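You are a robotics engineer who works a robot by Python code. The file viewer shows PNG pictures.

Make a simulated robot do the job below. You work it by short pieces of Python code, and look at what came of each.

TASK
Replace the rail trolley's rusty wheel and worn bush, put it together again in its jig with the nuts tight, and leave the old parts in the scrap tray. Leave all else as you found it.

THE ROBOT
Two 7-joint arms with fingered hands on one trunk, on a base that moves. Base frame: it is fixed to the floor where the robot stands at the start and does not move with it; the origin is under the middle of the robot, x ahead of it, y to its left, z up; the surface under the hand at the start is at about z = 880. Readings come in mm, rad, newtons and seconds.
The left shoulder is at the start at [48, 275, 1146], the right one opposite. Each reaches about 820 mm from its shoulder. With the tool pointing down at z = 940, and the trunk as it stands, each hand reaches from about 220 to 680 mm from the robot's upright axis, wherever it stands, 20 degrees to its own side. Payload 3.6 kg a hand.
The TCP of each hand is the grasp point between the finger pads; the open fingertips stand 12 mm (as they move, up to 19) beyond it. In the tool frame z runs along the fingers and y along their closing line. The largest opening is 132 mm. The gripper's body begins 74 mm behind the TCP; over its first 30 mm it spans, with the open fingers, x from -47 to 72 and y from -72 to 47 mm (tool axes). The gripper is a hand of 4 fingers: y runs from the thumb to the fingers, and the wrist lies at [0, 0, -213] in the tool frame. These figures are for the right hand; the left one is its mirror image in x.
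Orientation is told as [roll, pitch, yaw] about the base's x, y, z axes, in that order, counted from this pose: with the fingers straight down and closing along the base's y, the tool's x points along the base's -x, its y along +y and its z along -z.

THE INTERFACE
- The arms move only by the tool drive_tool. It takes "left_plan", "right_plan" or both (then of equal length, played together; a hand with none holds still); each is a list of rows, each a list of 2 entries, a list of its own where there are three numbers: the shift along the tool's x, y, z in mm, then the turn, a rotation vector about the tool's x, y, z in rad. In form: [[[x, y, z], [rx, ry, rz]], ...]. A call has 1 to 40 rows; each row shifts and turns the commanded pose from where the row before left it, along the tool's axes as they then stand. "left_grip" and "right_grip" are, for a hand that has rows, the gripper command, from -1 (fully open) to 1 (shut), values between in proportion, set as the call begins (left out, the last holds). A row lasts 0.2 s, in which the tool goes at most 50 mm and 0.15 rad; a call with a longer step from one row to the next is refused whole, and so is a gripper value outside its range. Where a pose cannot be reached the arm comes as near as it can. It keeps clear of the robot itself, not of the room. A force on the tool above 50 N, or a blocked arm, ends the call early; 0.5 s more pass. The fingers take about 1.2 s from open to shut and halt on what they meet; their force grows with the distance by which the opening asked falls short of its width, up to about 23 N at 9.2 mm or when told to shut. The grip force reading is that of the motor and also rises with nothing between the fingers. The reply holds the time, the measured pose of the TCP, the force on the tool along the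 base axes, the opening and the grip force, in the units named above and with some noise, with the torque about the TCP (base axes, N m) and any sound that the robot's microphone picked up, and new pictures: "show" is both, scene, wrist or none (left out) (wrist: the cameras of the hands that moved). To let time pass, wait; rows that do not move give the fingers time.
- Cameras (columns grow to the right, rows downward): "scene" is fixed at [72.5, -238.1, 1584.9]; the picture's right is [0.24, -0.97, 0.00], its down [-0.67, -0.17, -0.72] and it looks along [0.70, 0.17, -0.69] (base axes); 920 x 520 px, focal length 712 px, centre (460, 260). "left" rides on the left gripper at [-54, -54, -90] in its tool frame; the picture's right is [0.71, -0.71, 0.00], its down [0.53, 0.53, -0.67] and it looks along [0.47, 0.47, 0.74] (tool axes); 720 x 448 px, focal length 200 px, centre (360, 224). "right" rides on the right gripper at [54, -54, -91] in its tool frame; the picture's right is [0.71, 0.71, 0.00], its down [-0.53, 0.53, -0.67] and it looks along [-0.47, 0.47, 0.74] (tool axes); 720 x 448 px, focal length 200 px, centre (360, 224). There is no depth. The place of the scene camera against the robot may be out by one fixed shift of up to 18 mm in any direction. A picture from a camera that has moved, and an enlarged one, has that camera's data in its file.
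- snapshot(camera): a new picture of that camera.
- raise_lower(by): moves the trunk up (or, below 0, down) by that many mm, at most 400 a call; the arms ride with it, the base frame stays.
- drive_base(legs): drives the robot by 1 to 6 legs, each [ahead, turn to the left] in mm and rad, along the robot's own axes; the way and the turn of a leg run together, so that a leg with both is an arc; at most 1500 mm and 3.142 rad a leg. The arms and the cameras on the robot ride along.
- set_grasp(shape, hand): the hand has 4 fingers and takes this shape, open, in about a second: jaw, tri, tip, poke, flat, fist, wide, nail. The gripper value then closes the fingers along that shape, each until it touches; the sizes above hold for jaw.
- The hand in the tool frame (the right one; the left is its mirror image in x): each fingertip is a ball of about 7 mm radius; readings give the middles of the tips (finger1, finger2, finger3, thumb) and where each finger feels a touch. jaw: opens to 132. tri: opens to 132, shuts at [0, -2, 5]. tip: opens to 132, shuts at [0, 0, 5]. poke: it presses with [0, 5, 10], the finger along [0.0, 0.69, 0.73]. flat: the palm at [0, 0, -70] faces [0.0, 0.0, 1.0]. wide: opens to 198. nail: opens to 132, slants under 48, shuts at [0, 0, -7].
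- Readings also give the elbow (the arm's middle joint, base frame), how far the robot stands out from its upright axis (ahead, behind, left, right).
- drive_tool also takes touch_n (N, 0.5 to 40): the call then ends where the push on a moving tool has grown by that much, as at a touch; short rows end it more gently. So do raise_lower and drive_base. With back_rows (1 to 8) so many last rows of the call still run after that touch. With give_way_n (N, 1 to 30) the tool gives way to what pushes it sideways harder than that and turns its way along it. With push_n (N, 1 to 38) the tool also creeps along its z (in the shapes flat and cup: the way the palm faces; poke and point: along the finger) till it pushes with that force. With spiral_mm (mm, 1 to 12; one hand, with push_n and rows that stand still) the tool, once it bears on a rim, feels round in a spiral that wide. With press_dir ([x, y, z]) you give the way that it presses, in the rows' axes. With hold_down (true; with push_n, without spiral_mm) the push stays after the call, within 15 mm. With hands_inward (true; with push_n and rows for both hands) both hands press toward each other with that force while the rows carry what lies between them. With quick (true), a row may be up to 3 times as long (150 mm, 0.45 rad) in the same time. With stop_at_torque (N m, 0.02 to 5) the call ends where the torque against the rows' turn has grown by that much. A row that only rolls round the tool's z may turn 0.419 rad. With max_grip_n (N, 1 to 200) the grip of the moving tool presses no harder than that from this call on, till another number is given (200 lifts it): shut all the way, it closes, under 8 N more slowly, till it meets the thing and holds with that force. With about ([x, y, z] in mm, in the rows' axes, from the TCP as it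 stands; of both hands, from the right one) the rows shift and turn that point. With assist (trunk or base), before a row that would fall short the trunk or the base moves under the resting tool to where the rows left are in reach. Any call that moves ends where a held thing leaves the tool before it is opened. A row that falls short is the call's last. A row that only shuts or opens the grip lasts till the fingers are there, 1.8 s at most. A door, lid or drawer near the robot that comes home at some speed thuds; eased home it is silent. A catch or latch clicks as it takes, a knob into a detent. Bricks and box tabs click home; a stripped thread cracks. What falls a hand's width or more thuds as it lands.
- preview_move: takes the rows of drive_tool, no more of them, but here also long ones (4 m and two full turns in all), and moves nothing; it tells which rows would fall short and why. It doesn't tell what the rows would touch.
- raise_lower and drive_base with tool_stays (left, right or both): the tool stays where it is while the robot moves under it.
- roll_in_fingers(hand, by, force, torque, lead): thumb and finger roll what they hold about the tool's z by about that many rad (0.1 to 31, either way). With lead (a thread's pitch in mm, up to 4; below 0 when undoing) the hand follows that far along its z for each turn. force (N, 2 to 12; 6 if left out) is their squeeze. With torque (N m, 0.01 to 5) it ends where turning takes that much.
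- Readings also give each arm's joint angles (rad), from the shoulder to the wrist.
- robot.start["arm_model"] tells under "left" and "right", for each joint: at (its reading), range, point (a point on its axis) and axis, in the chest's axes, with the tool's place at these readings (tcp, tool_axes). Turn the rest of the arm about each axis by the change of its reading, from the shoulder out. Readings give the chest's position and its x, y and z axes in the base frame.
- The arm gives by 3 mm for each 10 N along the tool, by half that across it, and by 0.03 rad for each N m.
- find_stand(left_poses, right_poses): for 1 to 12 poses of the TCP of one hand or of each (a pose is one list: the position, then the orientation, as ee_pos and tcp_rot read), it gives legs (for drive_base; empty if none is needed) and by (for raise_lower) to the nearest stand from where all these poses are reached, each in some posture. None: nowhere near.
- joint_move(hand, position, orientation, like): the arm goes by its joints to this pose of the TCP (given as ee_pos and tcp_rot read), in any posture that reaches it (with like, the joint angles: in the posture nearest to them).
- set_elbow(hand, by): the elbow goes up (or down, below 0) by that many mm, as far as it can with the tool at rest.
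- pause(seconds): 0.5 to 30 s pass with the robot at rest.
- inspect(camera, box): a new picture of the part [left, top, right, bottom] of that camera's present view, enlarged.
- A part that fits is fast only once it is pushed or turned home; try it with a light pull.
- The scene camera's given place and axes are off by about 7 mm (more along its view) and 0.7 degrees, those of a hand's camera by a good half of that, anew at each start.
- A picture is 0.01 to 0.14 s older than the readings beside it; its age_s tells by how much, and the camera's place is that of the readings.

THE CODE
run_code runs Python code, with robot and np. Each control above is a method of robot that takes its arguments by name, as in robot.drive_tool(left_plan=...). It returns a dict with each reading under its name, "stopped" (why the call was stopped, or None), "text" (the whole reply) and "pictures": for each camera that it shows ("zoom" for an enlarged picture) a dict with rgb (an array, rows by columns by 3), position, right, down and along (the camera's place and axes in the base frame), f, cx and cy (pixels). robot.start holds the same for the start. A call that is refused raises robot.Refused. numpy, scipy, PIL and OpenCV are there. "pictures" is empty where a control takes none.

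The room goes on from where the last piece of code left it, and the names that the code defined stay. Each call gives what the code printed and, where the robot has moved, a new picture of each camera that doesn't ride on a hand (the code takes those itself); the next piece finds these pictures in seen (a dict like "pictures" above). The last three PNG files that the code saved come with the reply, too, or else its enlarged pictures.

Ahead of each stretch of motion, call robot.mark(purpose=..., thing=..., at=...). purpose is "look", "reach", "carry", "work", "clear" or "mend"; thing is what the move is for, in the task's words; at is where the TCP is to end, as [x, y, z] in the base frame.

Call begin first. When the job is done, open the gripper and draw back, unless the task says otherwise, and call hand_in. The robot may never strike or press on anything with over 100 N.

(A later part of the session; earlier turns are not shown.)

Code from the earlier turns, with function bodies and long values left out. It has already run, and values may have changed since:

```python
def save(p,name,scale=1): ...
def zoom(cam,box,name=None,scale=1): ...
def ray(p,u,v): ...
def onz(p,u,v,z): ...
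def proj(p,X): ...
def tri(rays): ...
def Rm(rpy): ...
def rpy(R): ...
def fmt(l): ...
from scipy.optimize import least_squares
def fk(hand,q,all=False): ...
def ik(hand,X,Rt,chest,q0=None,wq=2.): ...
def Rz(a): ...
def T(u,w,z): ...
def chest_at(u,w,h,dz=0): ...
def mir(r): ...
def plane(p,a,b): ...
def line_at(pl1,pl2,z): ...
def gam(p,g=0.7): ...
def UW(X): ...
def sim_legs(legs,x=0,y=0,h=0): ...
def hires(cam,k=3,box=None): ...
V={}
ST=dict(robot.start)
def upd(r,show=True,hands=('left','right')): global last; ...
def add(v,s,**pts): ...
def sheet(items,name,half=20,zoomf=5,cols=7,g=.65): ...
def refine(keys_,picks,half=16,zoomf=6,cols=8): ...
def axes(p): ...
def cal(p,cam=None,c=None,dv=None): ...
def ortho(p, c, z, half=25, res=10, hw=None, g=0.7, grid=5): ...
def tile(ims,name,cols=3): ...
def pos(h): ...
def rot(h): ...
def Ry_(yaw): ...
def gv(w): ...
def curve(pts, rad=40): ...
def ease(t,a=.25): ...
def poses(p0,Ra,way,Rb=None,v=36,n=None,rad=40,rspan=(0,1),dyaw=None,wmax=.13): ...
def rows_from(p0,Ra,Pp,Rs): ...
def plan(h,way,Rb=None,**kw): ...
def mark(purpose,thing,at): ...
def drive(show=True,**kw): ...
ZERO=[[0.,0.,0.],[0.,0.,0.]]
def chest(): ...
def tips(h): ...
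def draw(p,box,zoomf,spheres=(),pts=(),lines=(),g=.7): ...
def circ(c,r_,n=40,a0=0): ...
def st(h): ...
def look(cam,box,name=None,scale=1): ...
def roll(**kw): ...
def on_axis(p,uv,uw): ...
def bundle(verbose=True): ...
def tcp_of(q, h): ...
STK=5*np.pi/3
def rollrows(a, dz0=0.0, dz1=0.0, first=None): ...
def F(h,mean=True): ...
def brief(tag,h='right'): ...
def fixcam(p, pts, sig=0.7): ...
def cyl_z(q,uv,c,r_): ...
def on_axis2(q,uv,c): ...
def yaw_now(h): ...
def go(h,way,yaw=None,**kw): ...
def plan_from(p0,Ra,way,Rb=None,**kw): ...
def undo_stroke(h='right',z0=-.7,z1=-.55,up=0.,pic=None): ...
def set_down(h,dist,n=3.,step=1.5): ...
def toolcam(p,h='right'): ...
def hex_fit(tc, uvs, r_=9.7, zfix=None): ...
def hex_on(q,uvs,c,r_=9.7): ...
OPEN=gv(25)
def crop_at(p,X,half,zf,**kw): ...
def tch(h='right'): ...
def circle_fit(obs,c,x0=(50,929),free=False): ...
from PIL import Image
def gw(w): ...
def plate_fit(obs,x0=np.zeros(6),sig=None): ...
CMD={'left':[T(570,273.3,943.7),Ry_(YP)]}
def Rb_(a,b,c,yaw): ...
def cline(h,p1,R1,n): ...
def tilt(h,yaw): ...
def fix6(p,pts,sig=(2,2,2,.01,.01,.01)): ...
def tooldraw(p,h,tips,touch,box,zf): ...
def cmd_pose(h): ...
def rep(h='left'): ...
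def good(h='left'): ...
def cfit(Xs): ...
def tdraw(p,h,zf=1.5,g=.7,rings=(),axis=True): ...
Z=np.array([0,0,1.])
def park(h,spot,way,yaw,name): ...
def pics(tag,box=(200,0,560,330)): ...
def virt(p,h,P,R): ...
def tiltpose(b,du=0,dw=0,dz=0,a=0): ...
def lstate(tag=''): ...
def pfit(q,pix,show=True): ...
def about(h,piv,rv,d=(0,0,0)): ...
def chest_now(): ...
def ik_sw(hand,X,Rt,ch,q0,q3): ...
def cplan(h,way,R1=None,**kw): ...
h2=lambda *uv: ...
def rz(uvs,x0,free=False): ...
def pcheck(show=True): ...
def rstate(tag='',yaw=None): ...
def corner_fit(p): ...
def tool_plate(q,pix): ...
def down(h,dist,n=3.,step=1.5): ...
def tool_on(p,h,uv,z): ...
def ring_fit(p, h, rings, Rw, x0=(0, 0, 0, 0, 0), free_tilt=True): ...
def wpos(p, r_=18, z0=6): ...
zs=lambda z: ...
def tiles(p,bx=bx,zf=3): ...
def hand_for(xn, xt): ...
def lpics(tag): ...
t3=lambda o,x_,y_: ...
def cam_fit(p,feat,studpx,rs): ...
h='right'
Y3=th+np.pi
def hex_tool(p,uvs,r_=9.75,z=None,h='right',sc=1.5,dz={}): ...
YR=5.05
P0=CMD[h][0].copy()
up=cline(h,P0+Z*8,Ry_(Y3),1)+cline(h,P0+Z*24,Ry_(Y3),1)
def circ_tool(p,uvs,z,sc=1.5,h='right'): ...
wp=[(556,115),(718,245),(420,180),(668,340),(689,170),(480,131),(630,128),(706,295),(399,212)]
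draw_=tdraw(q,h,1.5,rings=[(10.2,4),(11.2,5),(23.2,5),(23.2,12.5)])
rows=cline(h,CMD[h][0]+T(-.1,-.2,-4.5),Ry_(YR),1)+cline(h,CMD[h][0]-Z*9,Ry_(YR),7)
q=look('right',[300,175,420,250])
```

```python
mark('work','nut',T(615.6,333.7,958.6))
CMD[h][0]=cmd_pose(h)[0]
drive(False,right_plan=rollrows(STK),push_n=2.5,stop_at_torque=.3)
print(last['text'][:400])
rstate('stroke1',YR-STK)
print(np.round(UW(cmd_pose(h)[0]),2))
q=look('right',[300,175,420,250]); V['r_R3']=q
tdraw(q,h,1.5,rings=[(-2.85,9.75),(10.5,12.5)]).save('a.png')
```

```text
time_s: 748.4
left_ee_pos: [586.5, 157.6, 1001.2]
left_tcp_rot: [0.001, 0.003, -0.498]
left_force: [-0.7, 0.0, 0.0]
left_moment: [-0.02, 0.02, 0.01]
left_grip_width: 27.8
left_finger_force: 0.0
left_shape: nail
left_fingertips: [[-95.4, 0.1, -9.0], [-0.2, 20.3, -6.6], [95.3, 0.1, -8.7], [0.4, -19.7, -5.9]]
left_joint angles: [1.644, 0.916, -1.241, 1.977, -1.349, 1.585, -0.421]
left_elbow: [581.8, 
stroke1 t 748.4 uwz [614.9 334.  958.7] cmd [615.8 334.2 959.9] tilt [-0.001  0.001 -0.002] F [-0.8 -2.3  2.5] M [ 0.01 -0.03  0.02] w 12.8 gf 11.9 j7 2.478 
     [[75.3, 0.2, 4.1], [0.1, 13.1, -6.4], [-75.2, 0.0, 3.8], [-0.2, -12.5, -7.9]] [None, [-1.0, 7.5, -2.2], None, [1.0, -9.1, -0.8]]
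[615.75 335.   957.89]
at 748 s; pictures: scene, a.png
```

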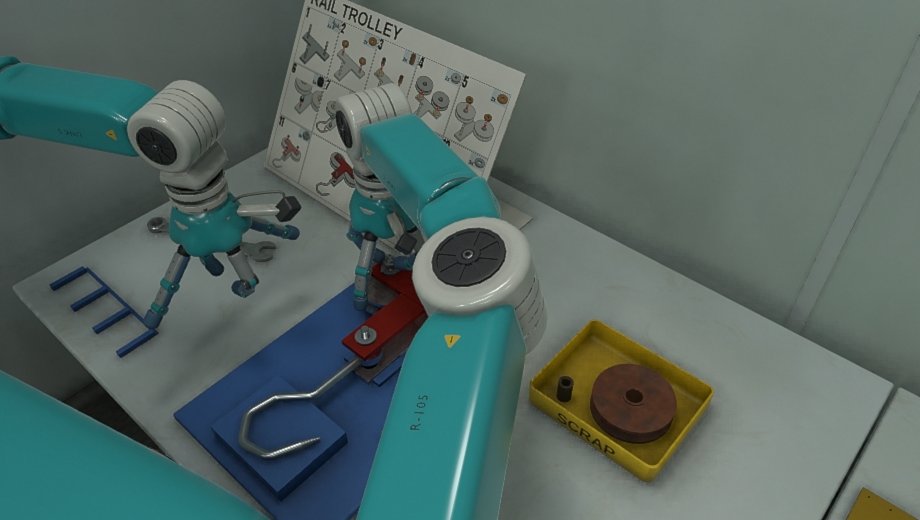

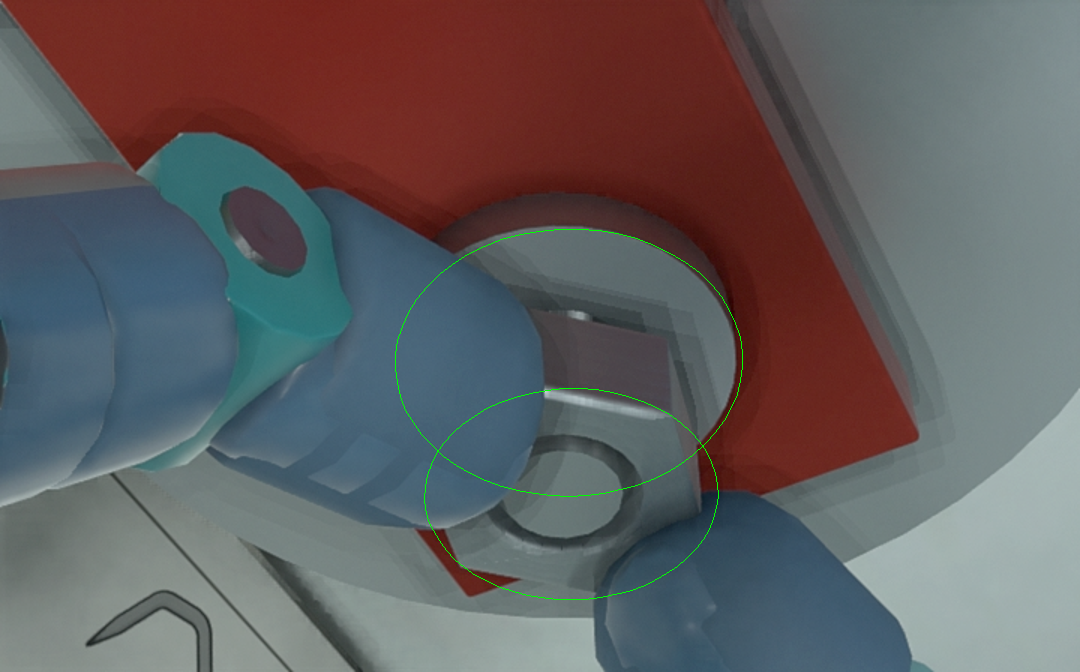

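```python
def back(a,up=0.):
    rows=rollrows(-a,-up,0.)
    drive(False,right_plan=[ZERO]+rows,right_grip=OPEN)
def stroke(a,tq=.3,n=15,lead=1.5):
    d=lead*a/(2*np.pi)
    drive(False,right_plan=[ZERO]+rollrows(a,d/2,d/2),right_grip=1,max_grip_n=n,stop_at_torque=tq)
def nutpic(tag,zw):
    q=look('right',[300,175,420,250]); V[tag]=q
    return tdraw(q,h,1.5,rings=[(-2.6,9.75),(zw,12.5)])
mark('work','nut',T(615.6,333.7,956.4))
back(STK,.8); rstate('back',YR); a=nutpic('r_R4',10.6)
stroke(STK); rstate('stroke2',YR-STK); b=nutpic('r_R5',9.35)
a.save('a.png'); b.save('b.png')
```

```text
back t 752.4 uwz [616.5 334.3 958.7] cmd [615.8 334.2 959.9] tilt [-0.001 -0.     0.002] F [ 0.2 -0.2  0.5] M [ 0.01 -0.04 -0.01] w 24.5 gf 0.1 j7 -2.749 
     [[96.4, -0.2, -9.0], [-0.1, 19.1, -6.8], [-92.5, 0.6, -7.1], [-0.4, -18.5, -5.9]] None
stroke2 t 756.6 uwz [616.3 333.8 958.4] cmd [615.8 334.2 959.9] tilt [ 0.001  0.003 -0.004] F [-0.2 -3.5  1.7] M [ 0.02 -0.06 -0.03] w 11.3 gf 14.8 j7 2.475 
     [[76.8, -0.6, 3.9], [0.3, 12.8, -7.2], [-74.9, 0.0, 4.1], [0.6, -12.5, -6.7]] [None, [-0.9, 7.3, -0.8], None, [-0.2, -9.2, -2.0]]
at 757 s; pictures: scene, a.png, b.png
```

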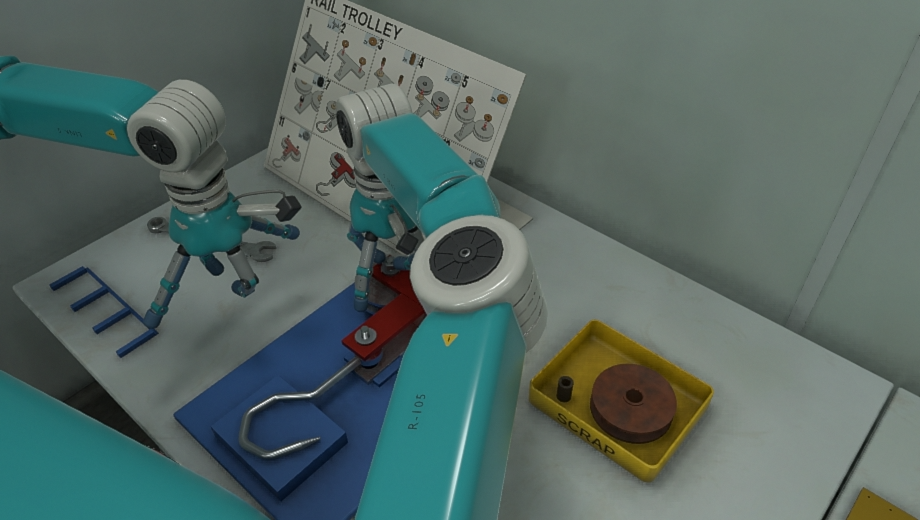

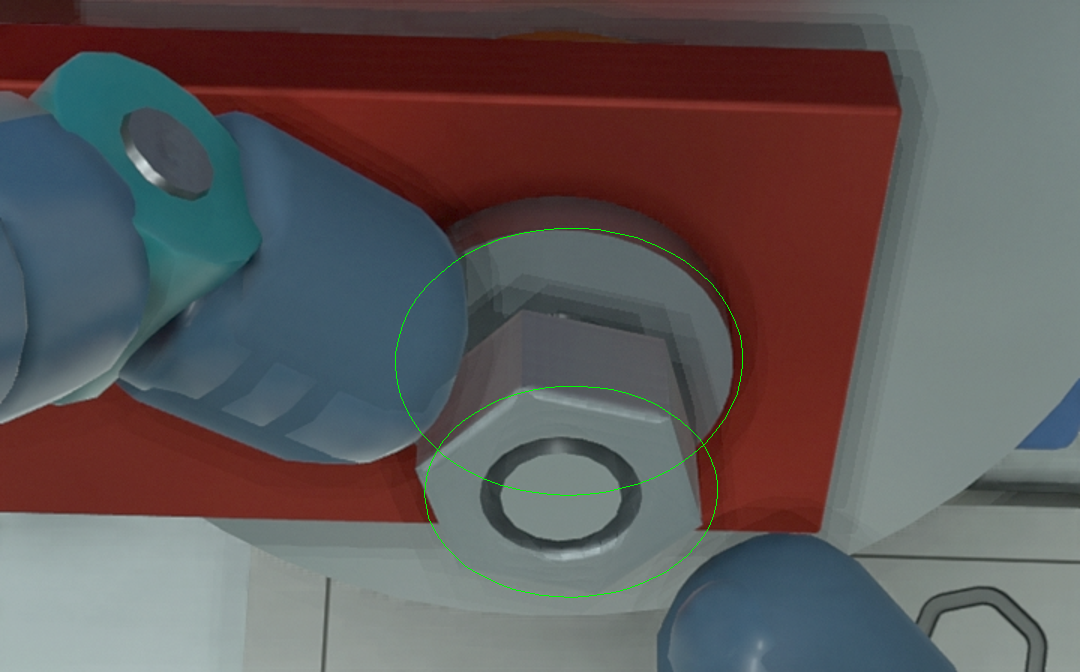

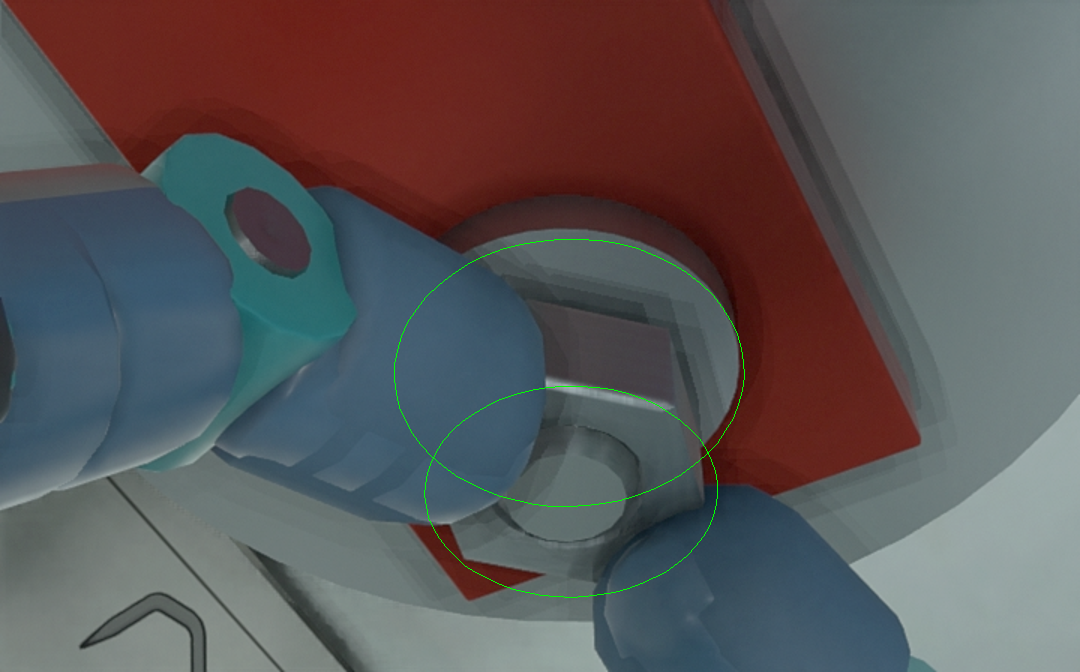

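```python
def back(a,d=(0,0,0)):
    rows=rollrows(-a,0.,0.); rows[0]=[[float(x) for x in rot(h).T@T(*d)],rows[0][1]]
    drive(False,right_plan=[ZERO]+rows,right_grip=OPEN)
back(STK,(0,-.7,-.6)); rstate('back',YR); a=nutpic('r_R6',8.85)
stroke(STK); rstate('stroke3',YR-STK); b=nutpic('r_R7',7.6)
a.save('a.png'); b.save('b.png')
```

```text
back t 760.8 uwz [615.5 334.  957.2] cmd [615.8 334.2 959.9] tilt [-0.003 -0.002  0.003] F [ 0.1 -0.2 -0.8] M [-0.03 -0.01  0.  ] w 25.0 gf 0.1 j7 -2.749 
     [[95.9, 0.0, -8.8], [0.6, 19.2, -7.8], [-95.4, -0.1, -8.3], [0.6, -19.8, -5.9]] None
stroke3 t 764.7 uwz [615.6 334.3 956.9] cmd [615.8 334.2 959.9] tilt [ 0.003  0.001 -0.006] F [0.5 0.5 3.7] M [-0.01  0.02  0.03] w 11.1 gf 13.0 j7 2.484 
     [[88.2, -0.3, -3.3], [-0.6, 13.2, -5.6], [-84.2, -0.1, 0.2], [-0.2, -13.5, -6.7]] [None, [-2.5, 9.9, -1.2], None, [2.0, -7.9, -1.9]]
at 765 s; pictures: scene, a.png, b.png
```

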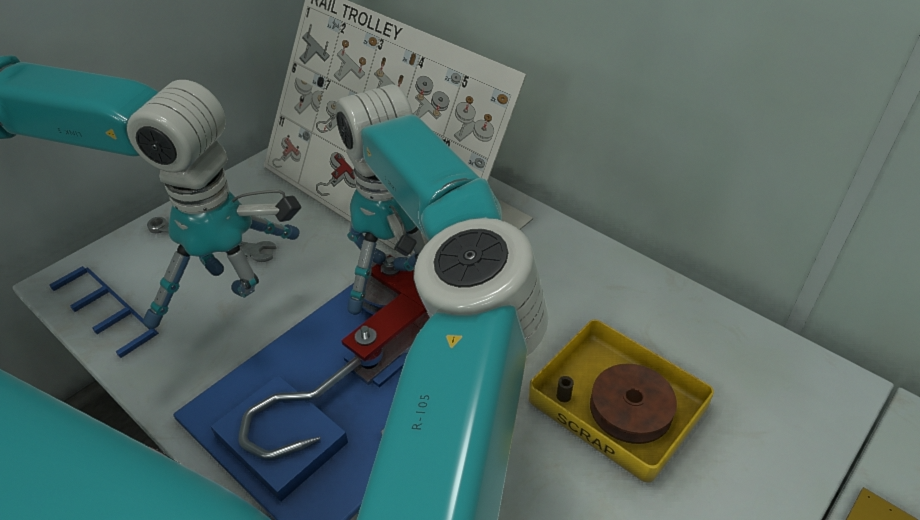

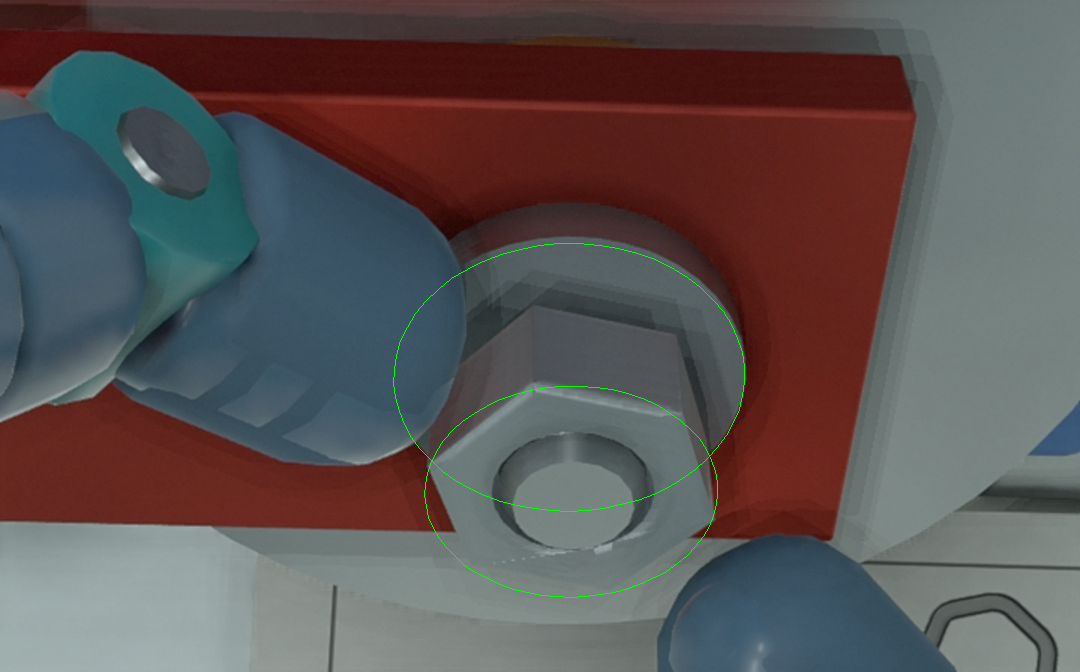

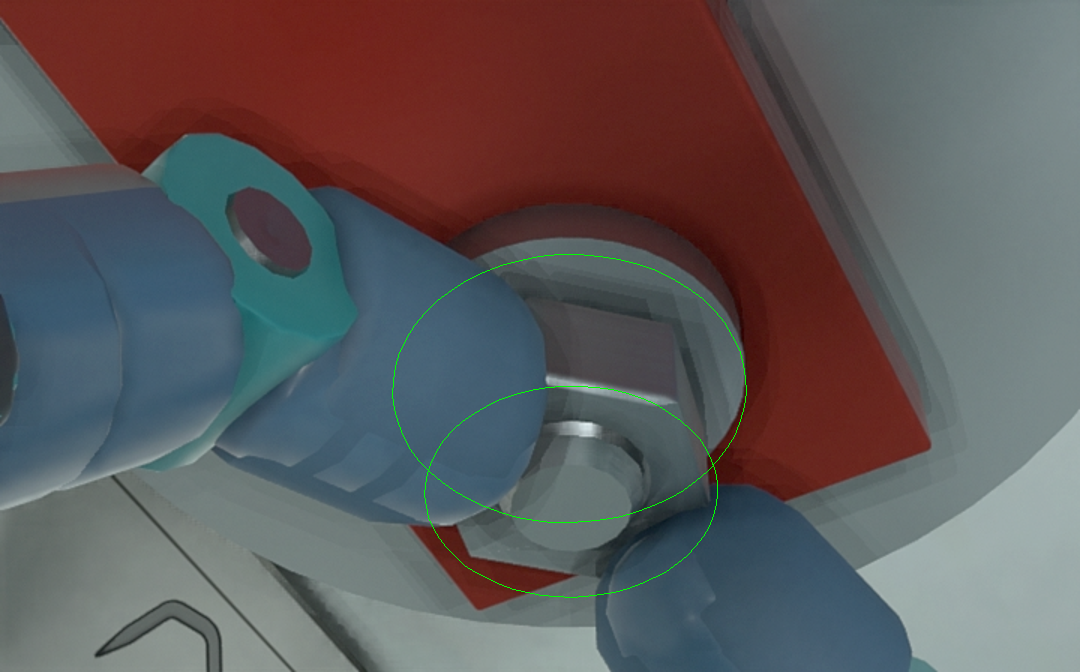

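```python
mark('work','nut',T(615.6,333.5,952.2))
back(STK,(0,0,-2.0)); rstate('back',YR); a=nutpic('r_R8',6.4)
stroke(np.pi); rstate('stroke4',YR-np.pi); b=nutpic('r_R9',5.65)
a.save('a.png'); b.save('b.png')
```

```text
back t 769.0 uwz [615.2 333.7 953.8] cmd [615.8 334.2 959.9] tilt [0.001 0.002 0.005] F [-0.5 -0.2  0.4] M [0.03 0.04 0.04] w 24.9 gf 0.0 j7 -2.749 
     [[96.3, 0.1, -9.0], [-0.4, 18.6, -7.4], [-91.6, -0.4, -6.4], [-0.2, -19.2, -7.2]] None
stroke4 t 772.2 uwz [615.8 334.7 954.6] cmd [615.8 334.2 959.9] tilt [ 0.005 -0.005 -0.   ] F [ 1.3 -1.3  2.6] M [-0.    0.02  0.02] w 12.3 gf 15.1 j7 0.398 
     [[75.5, 0.0, 4.6], [-0.2, 13.4, -7.1], [-80.9, 0.1, 2.0], [0.8, -12.5, -7.2]] [None, [0.6, 7.8, -1.7], None, [4.1, -9.3, -2.5]]
at 772 s; pictures: scene, a.png, b.png
```

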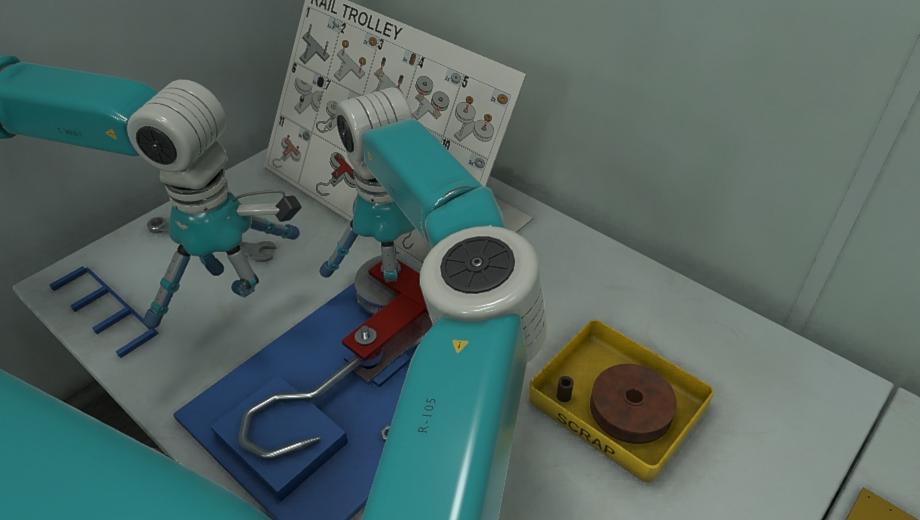

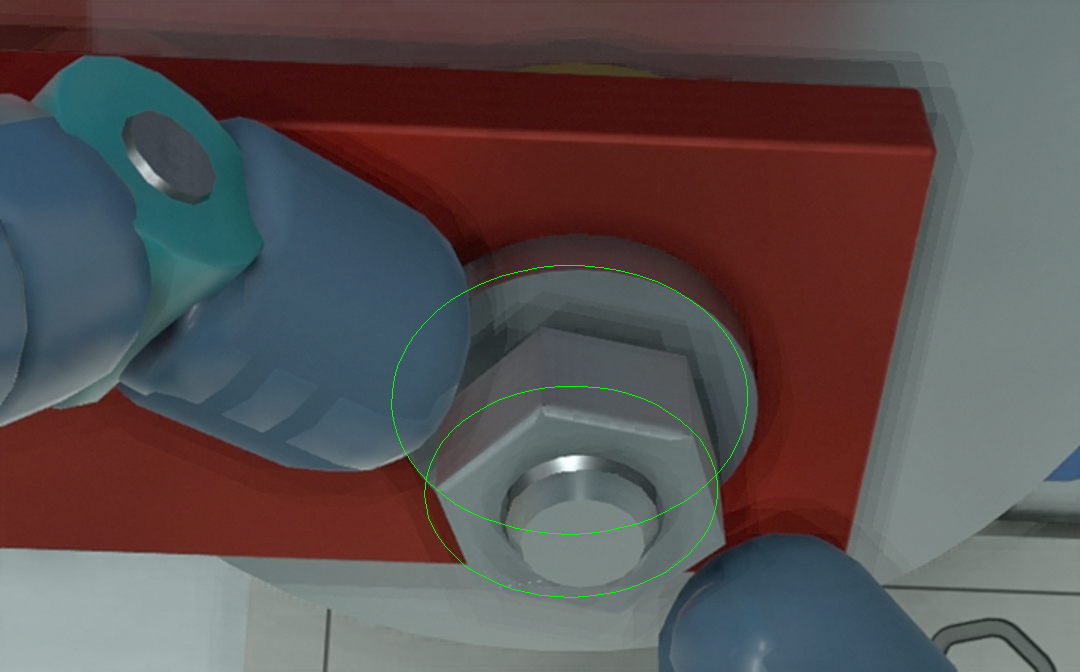

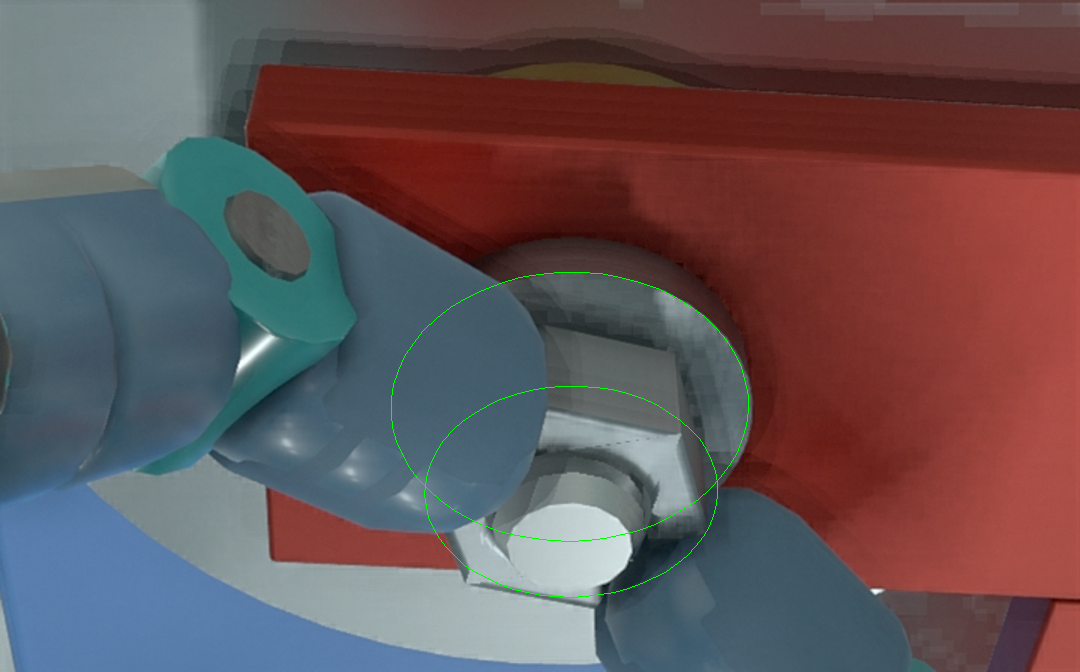

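```python
ims=[]
for i in range(3):
    back(np.pi,(0,.3 if i==0 else 0,.3 if i==0 else 0)); rstate('back',YR); ims.append(nutpic('r_R1%d'%i,5.9-.75*i))
    stroke(np.pi,tq=.25,n=20); rstate('stroke%d'%(5+i),None)
    if last['stopped'] or abs(ST['right_moment'][2])>.12: break
ims.append(nutpic('r_R19',3.7))
out=Image.new('RGB',(1200,900))
for i,im in enumerate(ims): out.paste(im.crop((270,200,870,650)),(600*(i%2),450*(i//2)))
out.save('a.png'); print(last['text'][-500:])
```

```text
back t 775.5 uwz [615.5 334.7 954.2] cmd [615.8 334.2 959.9] tilt [0.002 0.001 0.001] F [0.1 0.4 0. ] M [-0.02 -0.01 -0.05] w 24.3 gf 0.0 j7 -2.745 
     [[94.8, 0.3, -8.1], [0.1, 18.5, -7.1], [-92.6, 0.2, -7.3], [0.5, -19.7, -5.9]] None
stroke5 t 778.5 uwz [616.  334.5 954.4] cmd [615.8 334.2 959.9] tilt [-0.001  0.002  0.   ] F [ 1.6 -0.6  1.7] M [0.01 0.02 0.04] w 11.2 gf 19.9 j7 0.389 
     [[75.6, 0.1, 4.3], [-0.1, 13.3, -6.9], [-75.9, -0.5, 4.0], [0.1, -12.2, -7.3]] [None, [-0.9, 7.9, -0.5], None, [0.0, -8.7, -0.7]]
back t 781.7 uwz [615.2 334.8 952.5] cmd [615.8 334.2 959.9] tilt [0.001 0.001 0.001] F [-0.4  0.1 -0.3] M [ 0.01 -0.02 -0.02] w 25.2 gf 0.0 j7 -2.742 
     [[95.8, 0.8, -8.6], [0.3, 19.5, -7.1], [-95.8, 0.3, -9.7], [0.3, -19.3, -6.9]] None
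stroke6 t 785.0 uwz [615.9 334.1 951.6] cmd [615.8 334.2 959.9] tilt [ 0.002 -0.003  0.   ] F [ 1.8 -1.1  1.7] M [ 0.02 -0.02  0.03] w 11.7 gf 19.9 j7 0.394 
     [[75.4, -0.1, 4.2], [0.3, 13.3, -7.4], [-75.6, 0.0, 4.0], [-0.3, -11.9, -6.9]] [None, [-0.2, 8.3, -3.0], None, [3.4, -9.2, -1.0]]
back t 788.4 uwz [615.9 334.4 951.1] cmd [615.8 334.2 959.9] tilt [-0.     0.004 -0.001] F [ 0.1 -0.3 -0.6] M [ 0.01  0.02 -0.02] w 25.0 gf 0.0 j7 -2.751 
     [[96.0, -0.6, -9.0], [-0.2, 18.8, -7.2], [-94.3, 0.3, -8.0], [0.3, -19.1, -7.0]] None
stroke7 t 792.2 uwz [615.6 334.5 955. ] cmd [615.8 334.2 959.9] tilt [ 0.006 -0.003 -0.   ] F [-0.2  0.7  8.6] M [0.   0.   0.06] w 8.2 gf 19.7 j7 0.394 
     [[77.6, -0.4, 3.1], [0.4, 9.0, -8.2], [-78.5, 0.1, 2.8], [-0.1, -8.9, -8.1]] [None, [2.3, 5.0, -2.1], None, [0.1, -5.9, -2.7]]
1], -, [0.1, -5.9, -2.7]]
right_joint angles: [1.737, 0.223, -1.384, 0.853, -1.417, 1.538, 0.394]
right_elbow: [467.7, -169.5, 1175.0]
right joints allow a turn about the tool's z of: [2.618, -3.316]
trunk travel left (down, up): [-398.0, 278.0]
robot x, y, heading: [171.8, 116.4, -0.234]
stands out: [646.0, 261.0, 478.0, 349.0]
chest position: [178.6, 112.2, 1123.2]
chest axes: [[0.9716, -0.2335, -0.0377], [0.2337, 0.9723, 0.0001], [0.0367, -0.0089, 0.9993]]
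stops so far: 1, the hardest at 72 N
at 792 s; pictures: scene, a.png
```

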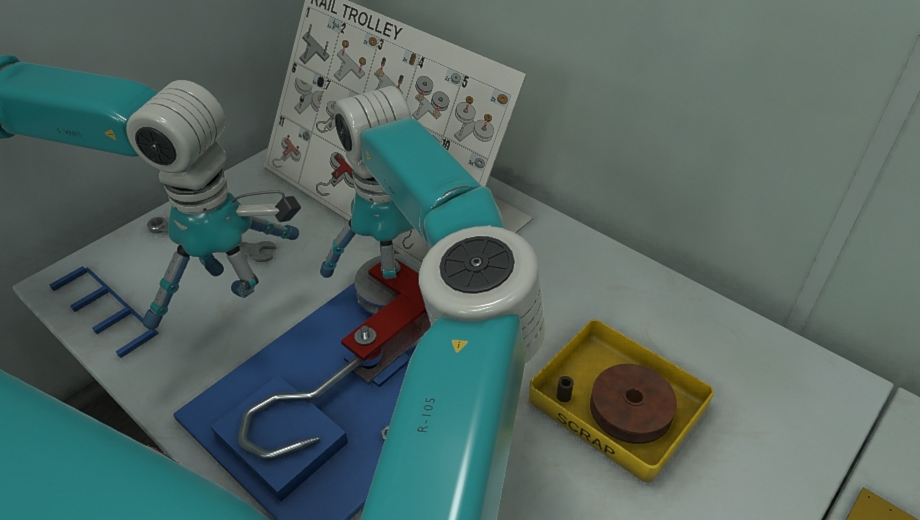

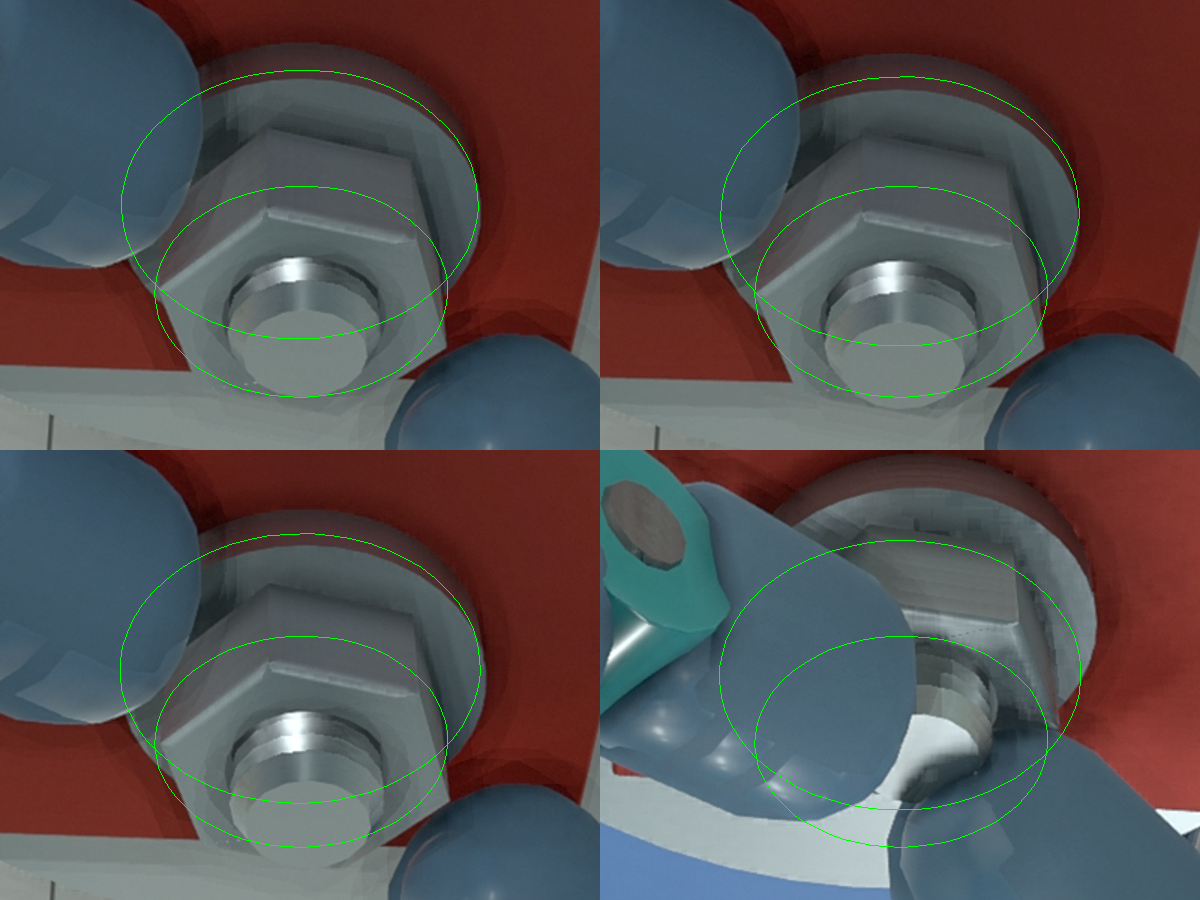

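```python
back(np.pi/3,(0,0,1.0)); upd(robot.pause(seconds=.5),False); YC=YR-2*np.pi/3; rstate('back',YC)
nutpic('r_R20',3.9).save('a.png')
```

```text
back t 796.0 uwz [615.6 334.  952.8] cmd [615.8 334.2 959.9] tilt [-0.001  0.003  0.   ] F [0.1 0.2 0.1] M [ 0.01 -0.02  0.01] w 25.0 gf 0.0 j7 -0.654 
     [[95.4, 0.2, -9.8], [0.3, 19.2, -6.7], [-96.0, -0.1, -8.7], [0.0, -19.3, -6.5]] None
at 796 s; pictures: scene, a.png
```

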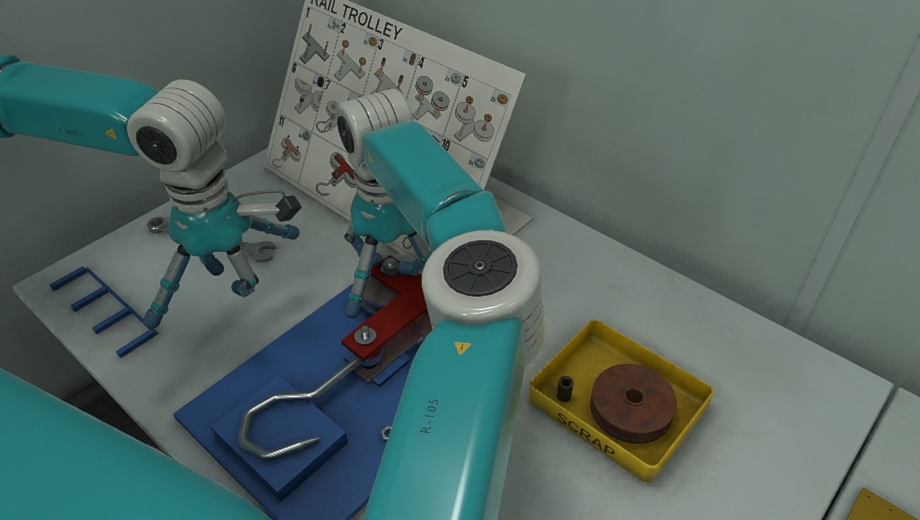

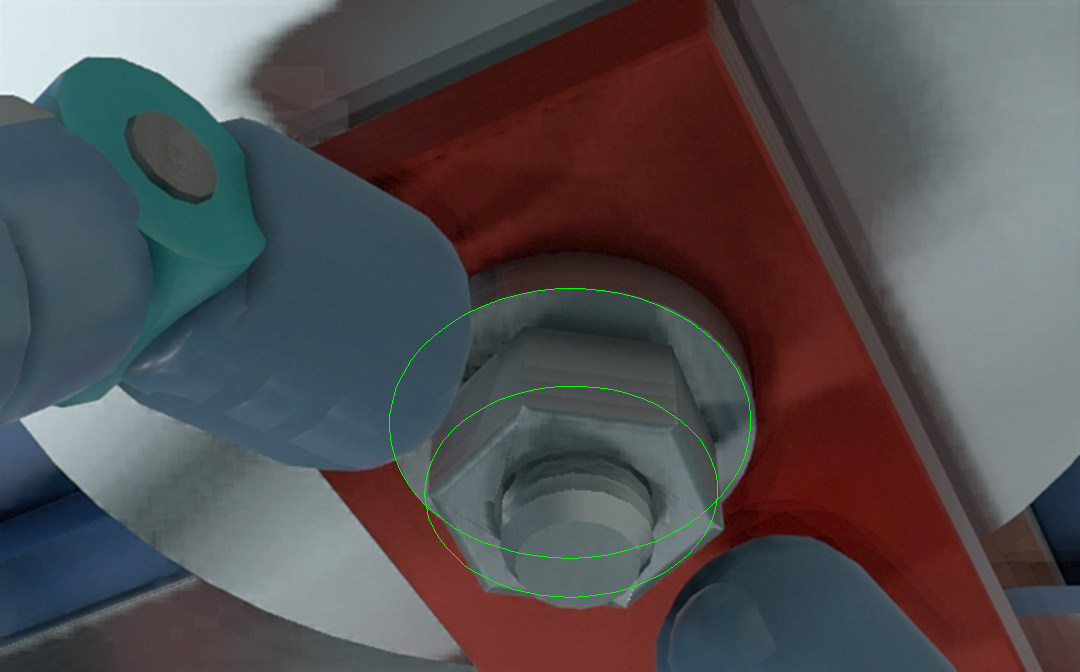

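```python
q=V['r_R20']
print(hex_tool(q,{0:(522,403),1:(678,421),2:(724,529),3:(627,607),4:(484,589),5:(428,496),6:(525,325),7:(672,345)}))
for tag in ('r_R20','r_R12','r_R11'):
    z=look('right',[345,200,385,245]) if tag=='r_R20' else None
q2=robot.inspect(camera='right',box=[340,200,390,245])['pictures']['zoom']
im=Image.fromarray((255*(np.asarray(q['rgb'])/255.)**.6).astype(np.uint8)).crop((250,160,520,420)).resize((1080,1040),Image.BICUBIC); im.save('a.png')
print(np.asarray(q2['rgb']).shape,q2['f'])
Image.fromarray((255*(np.asarray(q2['rgb'])/255.)**.6).astype(np.uint8)).save('b.png')
```

```text
(array([ 1.33, -0.86, -5.48, -6.04]), np.float64(0.96))
(448, 720, 3) 1996.6
at 796 s; pictures: a.png, b.png
```

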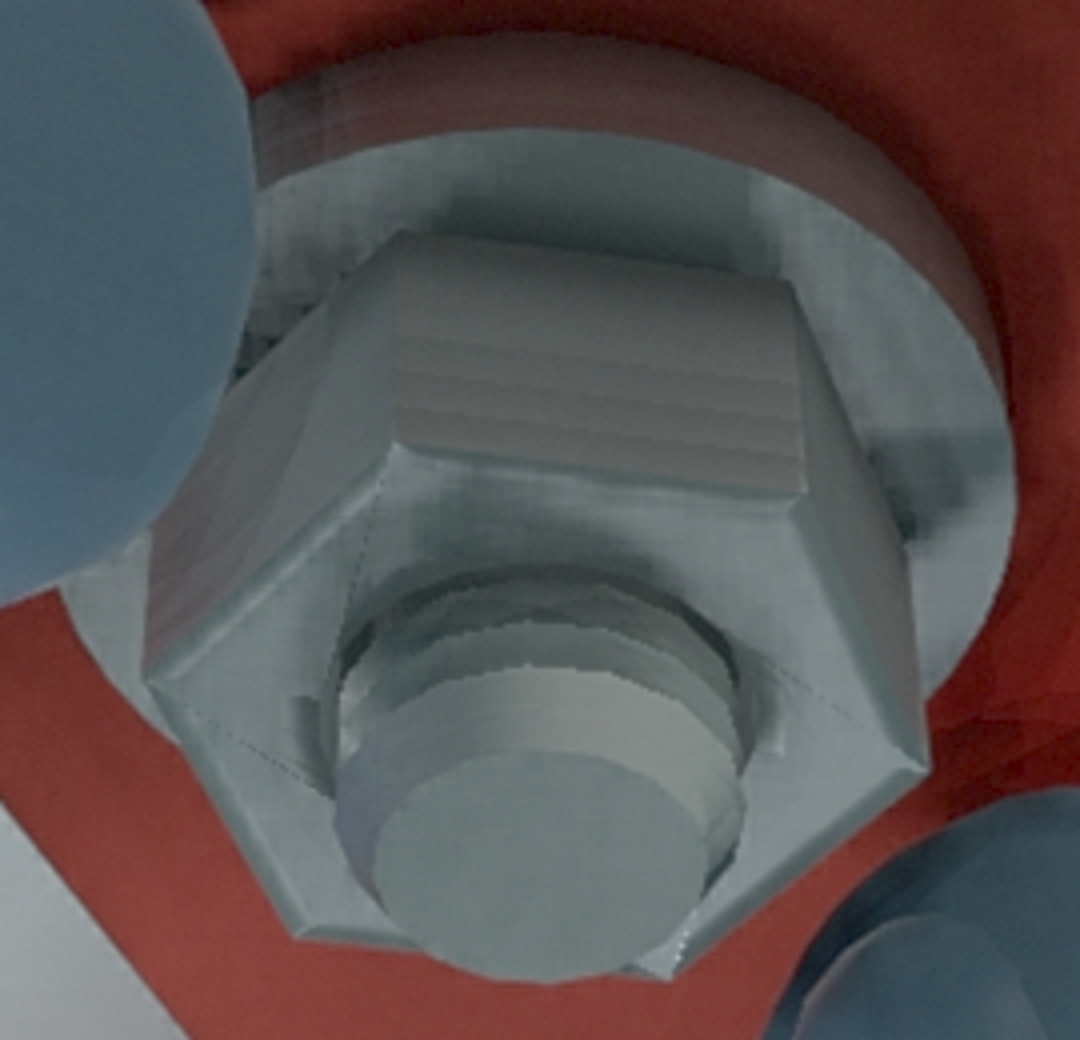

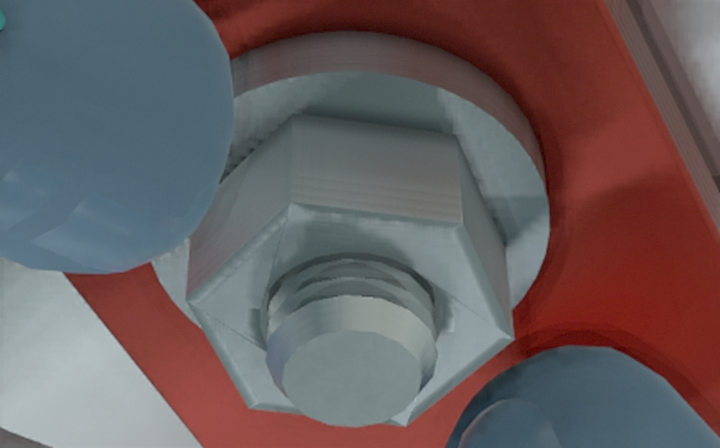

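```python
def crop4(q,box=(250,160,520,420),k=4): return Image.fromarray((255*(np.asarray(q['rgb'])/255.)**.6).astype(np.uint8)).crop(box).resize(((box[2]-box[0])*k,(box[3]-box[1])*k),Image.BICUBIC)
crop4(V['r_R12']).save('a.png'); crop4(V['r_R11']).save('b.png')
def stack(q,corn,stud,wash,box=(250,160),k=4,h='right'):
    cv=lambda uv:(np.array(uv)/k+box)
    qq=toolcam(q,h)
    def f(x):
        o=[proj(qq,np.array([x[0]+9.75*np.cos(x[3]+(j%6)*np.pi/3),x[1]+9.75*np.sin(x[3]+(j%6)*np.pi/3),x[2]+x[7]*(j//6)]))-cv(uv) for j,uv in corn.items()]
        o.append([10*(np.linalg.norm(tool_on(q,h,cv(uv),x[4])[:2]-x[:2])-x[6]) for uv in stud])
        o.append([10*(np.linalg.norm(tool_on(q,h,cv(uv),x[5])[:2]-x[:2])-12.5) for uv in wash])
        o.append([(x[7]-7.8)*2])
        return np.concatenate(o)
    b=min((least_squares(f,[0,0,-4,a,-9,4,3.7,8]) for a in np.arange(0,6.3,1.05)),key=lambda s:s.cost); x=b.x
    print('axis',np.round(x[:2],2),'nut top toolz %.2f'%x[2],'angle %.1f'%np.degrees((x[3]+np.pi/6)%(np.pi/3)-np.pi/6),'protrusion %.2f'%(x[2]-x[4]),'top above washer %.2f'%(x[5]-x[2]),'h %.2f rs %.2f'%(x[7],x[6]),'rms %.2f'%np.sqrt(2*b.cost/len(b.fun)))
    return x
x=stack(V['r_R20'],{0:(393,438),1:(806,491),2:(930,770),3:(674,980),4:(294,938),5:(143,680),6:(400,230),7:(793,280)},[(540,750),(708,866),(545,983),(375,862)],[(540,128),(258,190),(800,188),(1016,500),(930,697),(62,590)])
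```

```text
axis [ 0.98 -0.52] nut top toolz -5.03 angle -6.1 protrusion 4.91 top above washer 7.64 h 7.91 rs 3.96 rms 0.73
at 796 s; pictures: a.png, b.png
```

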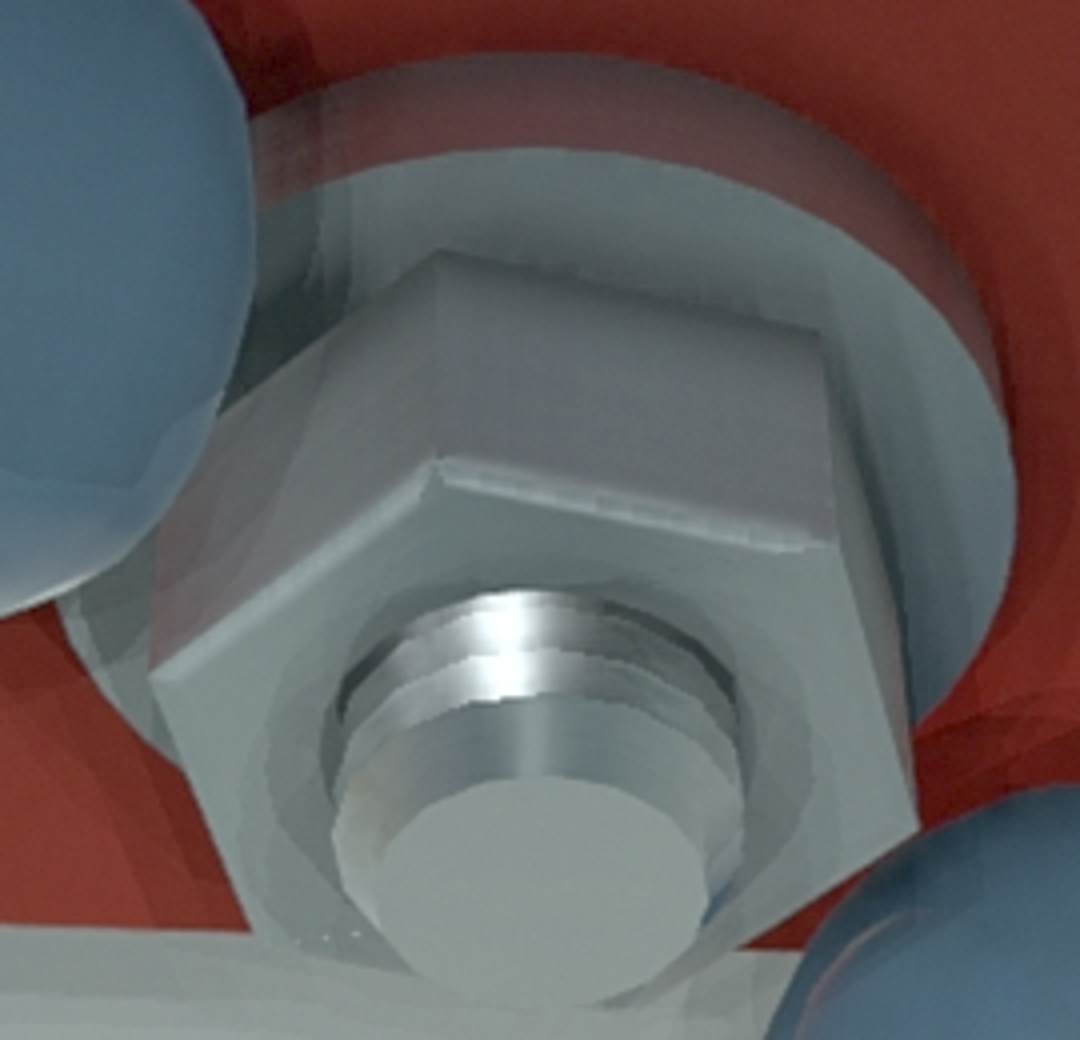

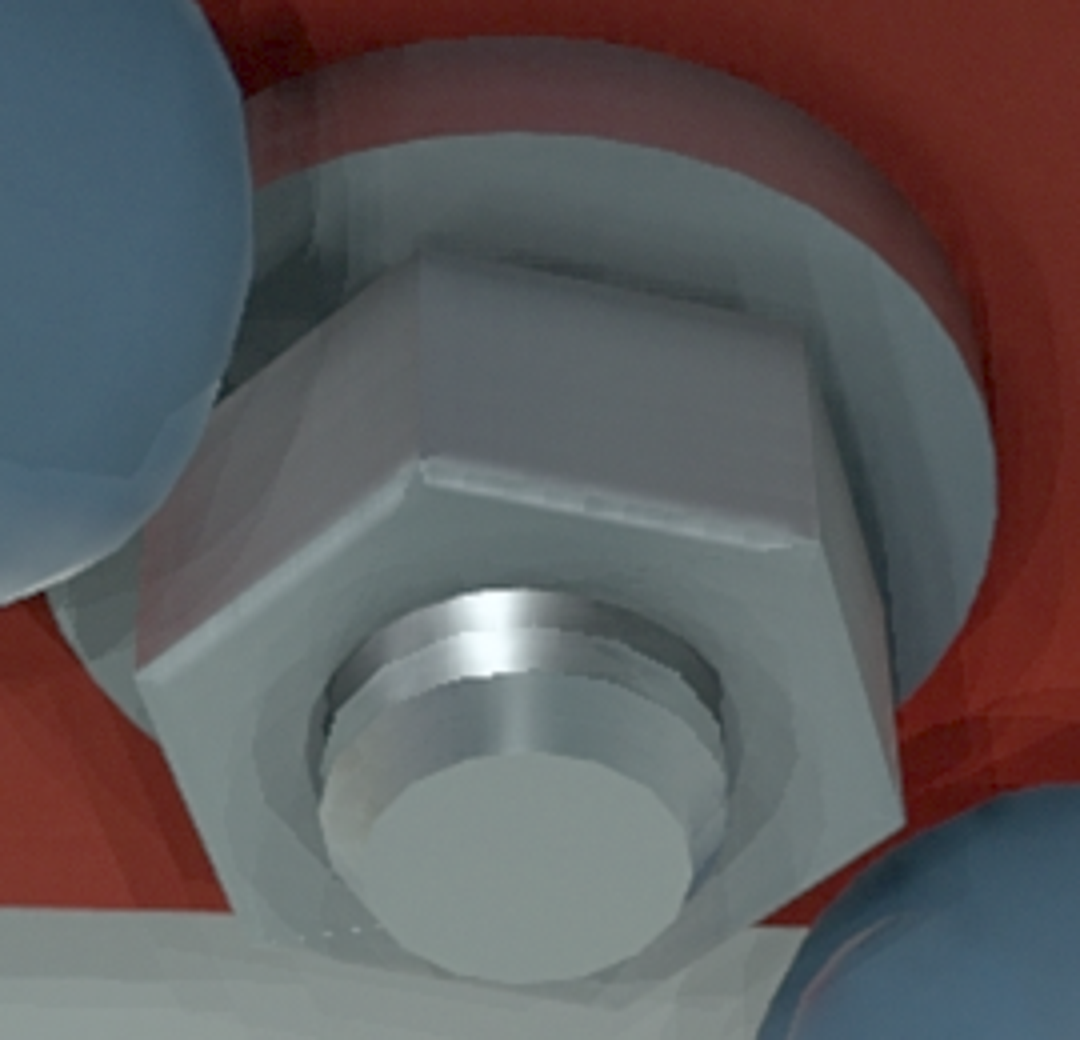

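```python
mark('work','nut',T(615.6,334,952))
def Mz(): return ST['right_moment'][2]
drive(False,right_plan=[[[.6,-.2,.4],[0,0,-.105]]],right_grip=OPEN)
drive(False,right_plan=[ZERO],right_grip=1,max_grip_n=200); rstate('grip')
ims=[nutpic('r_R21',3.5)]
for i in range(6):
    drive(False,right_plan=[[[0,0,0],[0,0,.035]]]*2)
    print(i,'j7',ST['right_joint angles'][6],'Mz',Mz(),'F',np.round(F(h),1),'w',ST['right_grip_width'],'gf',ST['right_finger_force'],'z',pos(h)[2],ST['right_fingertips'][1],ST['right_fingertips'][3],tch())
    ims.append(nutpic('r_R22_%d'%i,3.5))
    if Mz()>.35 or ST['right_grip_width']<10: break
out=Image.new('RGB',(1600,760))
for i,im in enumerate(ims): out.paste(im.crop((400,250,800,630)),(400*(i%4),380*(i//4)))
out.save('a.png')
```

```text
grip t 798.1 uwz [614.8 334.9 951.1] cmd [615.8 334.2 959.9] tilt [ 0.003  0.006 -0.   ] F [-0.1 -0.1  0.2] M [-0.    0.01  0.03] w 12.8 gf 22.6 j7 -0.763 
     [[88.0, -0.2, -3.2], [-0.1, 13.1, -6.9], [-86.6, -0.4, -1.5], [-0.1, -12.4, -6.8]] [None, [-0.5, 8.7, -2.4], None, [0.5, -7.9, -2.6]]
0 j7 -0.702 Mz 0.24 F [0.6 1.8 1.8] w 12.5 gf 22.9 z 951.3 [-0.1, 13.8, -6.1] [-0.1, -12.4, -6.8] [[-2.5, 8.8, -1.6], [3.5, -7.0, -2.0]]
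1 j7 -0.621 Mz 0.33 F [0.1 1.7 0.8] w 12.6 gf 22.6 z 951.8 [-0.1, 13.8, -6.1] [-0.1, -12.4, -6.8] [[-2.8, 9.6, -2.3], [3.5, -8.0, -1.6]]
2 j7 -0.552 Mz 0.37 F [-0.2  1.7  1.2] w 12.5 gf 23.1 z 951.8 [-0.1, 13.8, -6.1] [-0.1, -12.4, -6.8] [[-3.7, 8.7, -2.5], [3.3, -8.2, -1.7]]
at 800 s; pictures: scene, a.png
```

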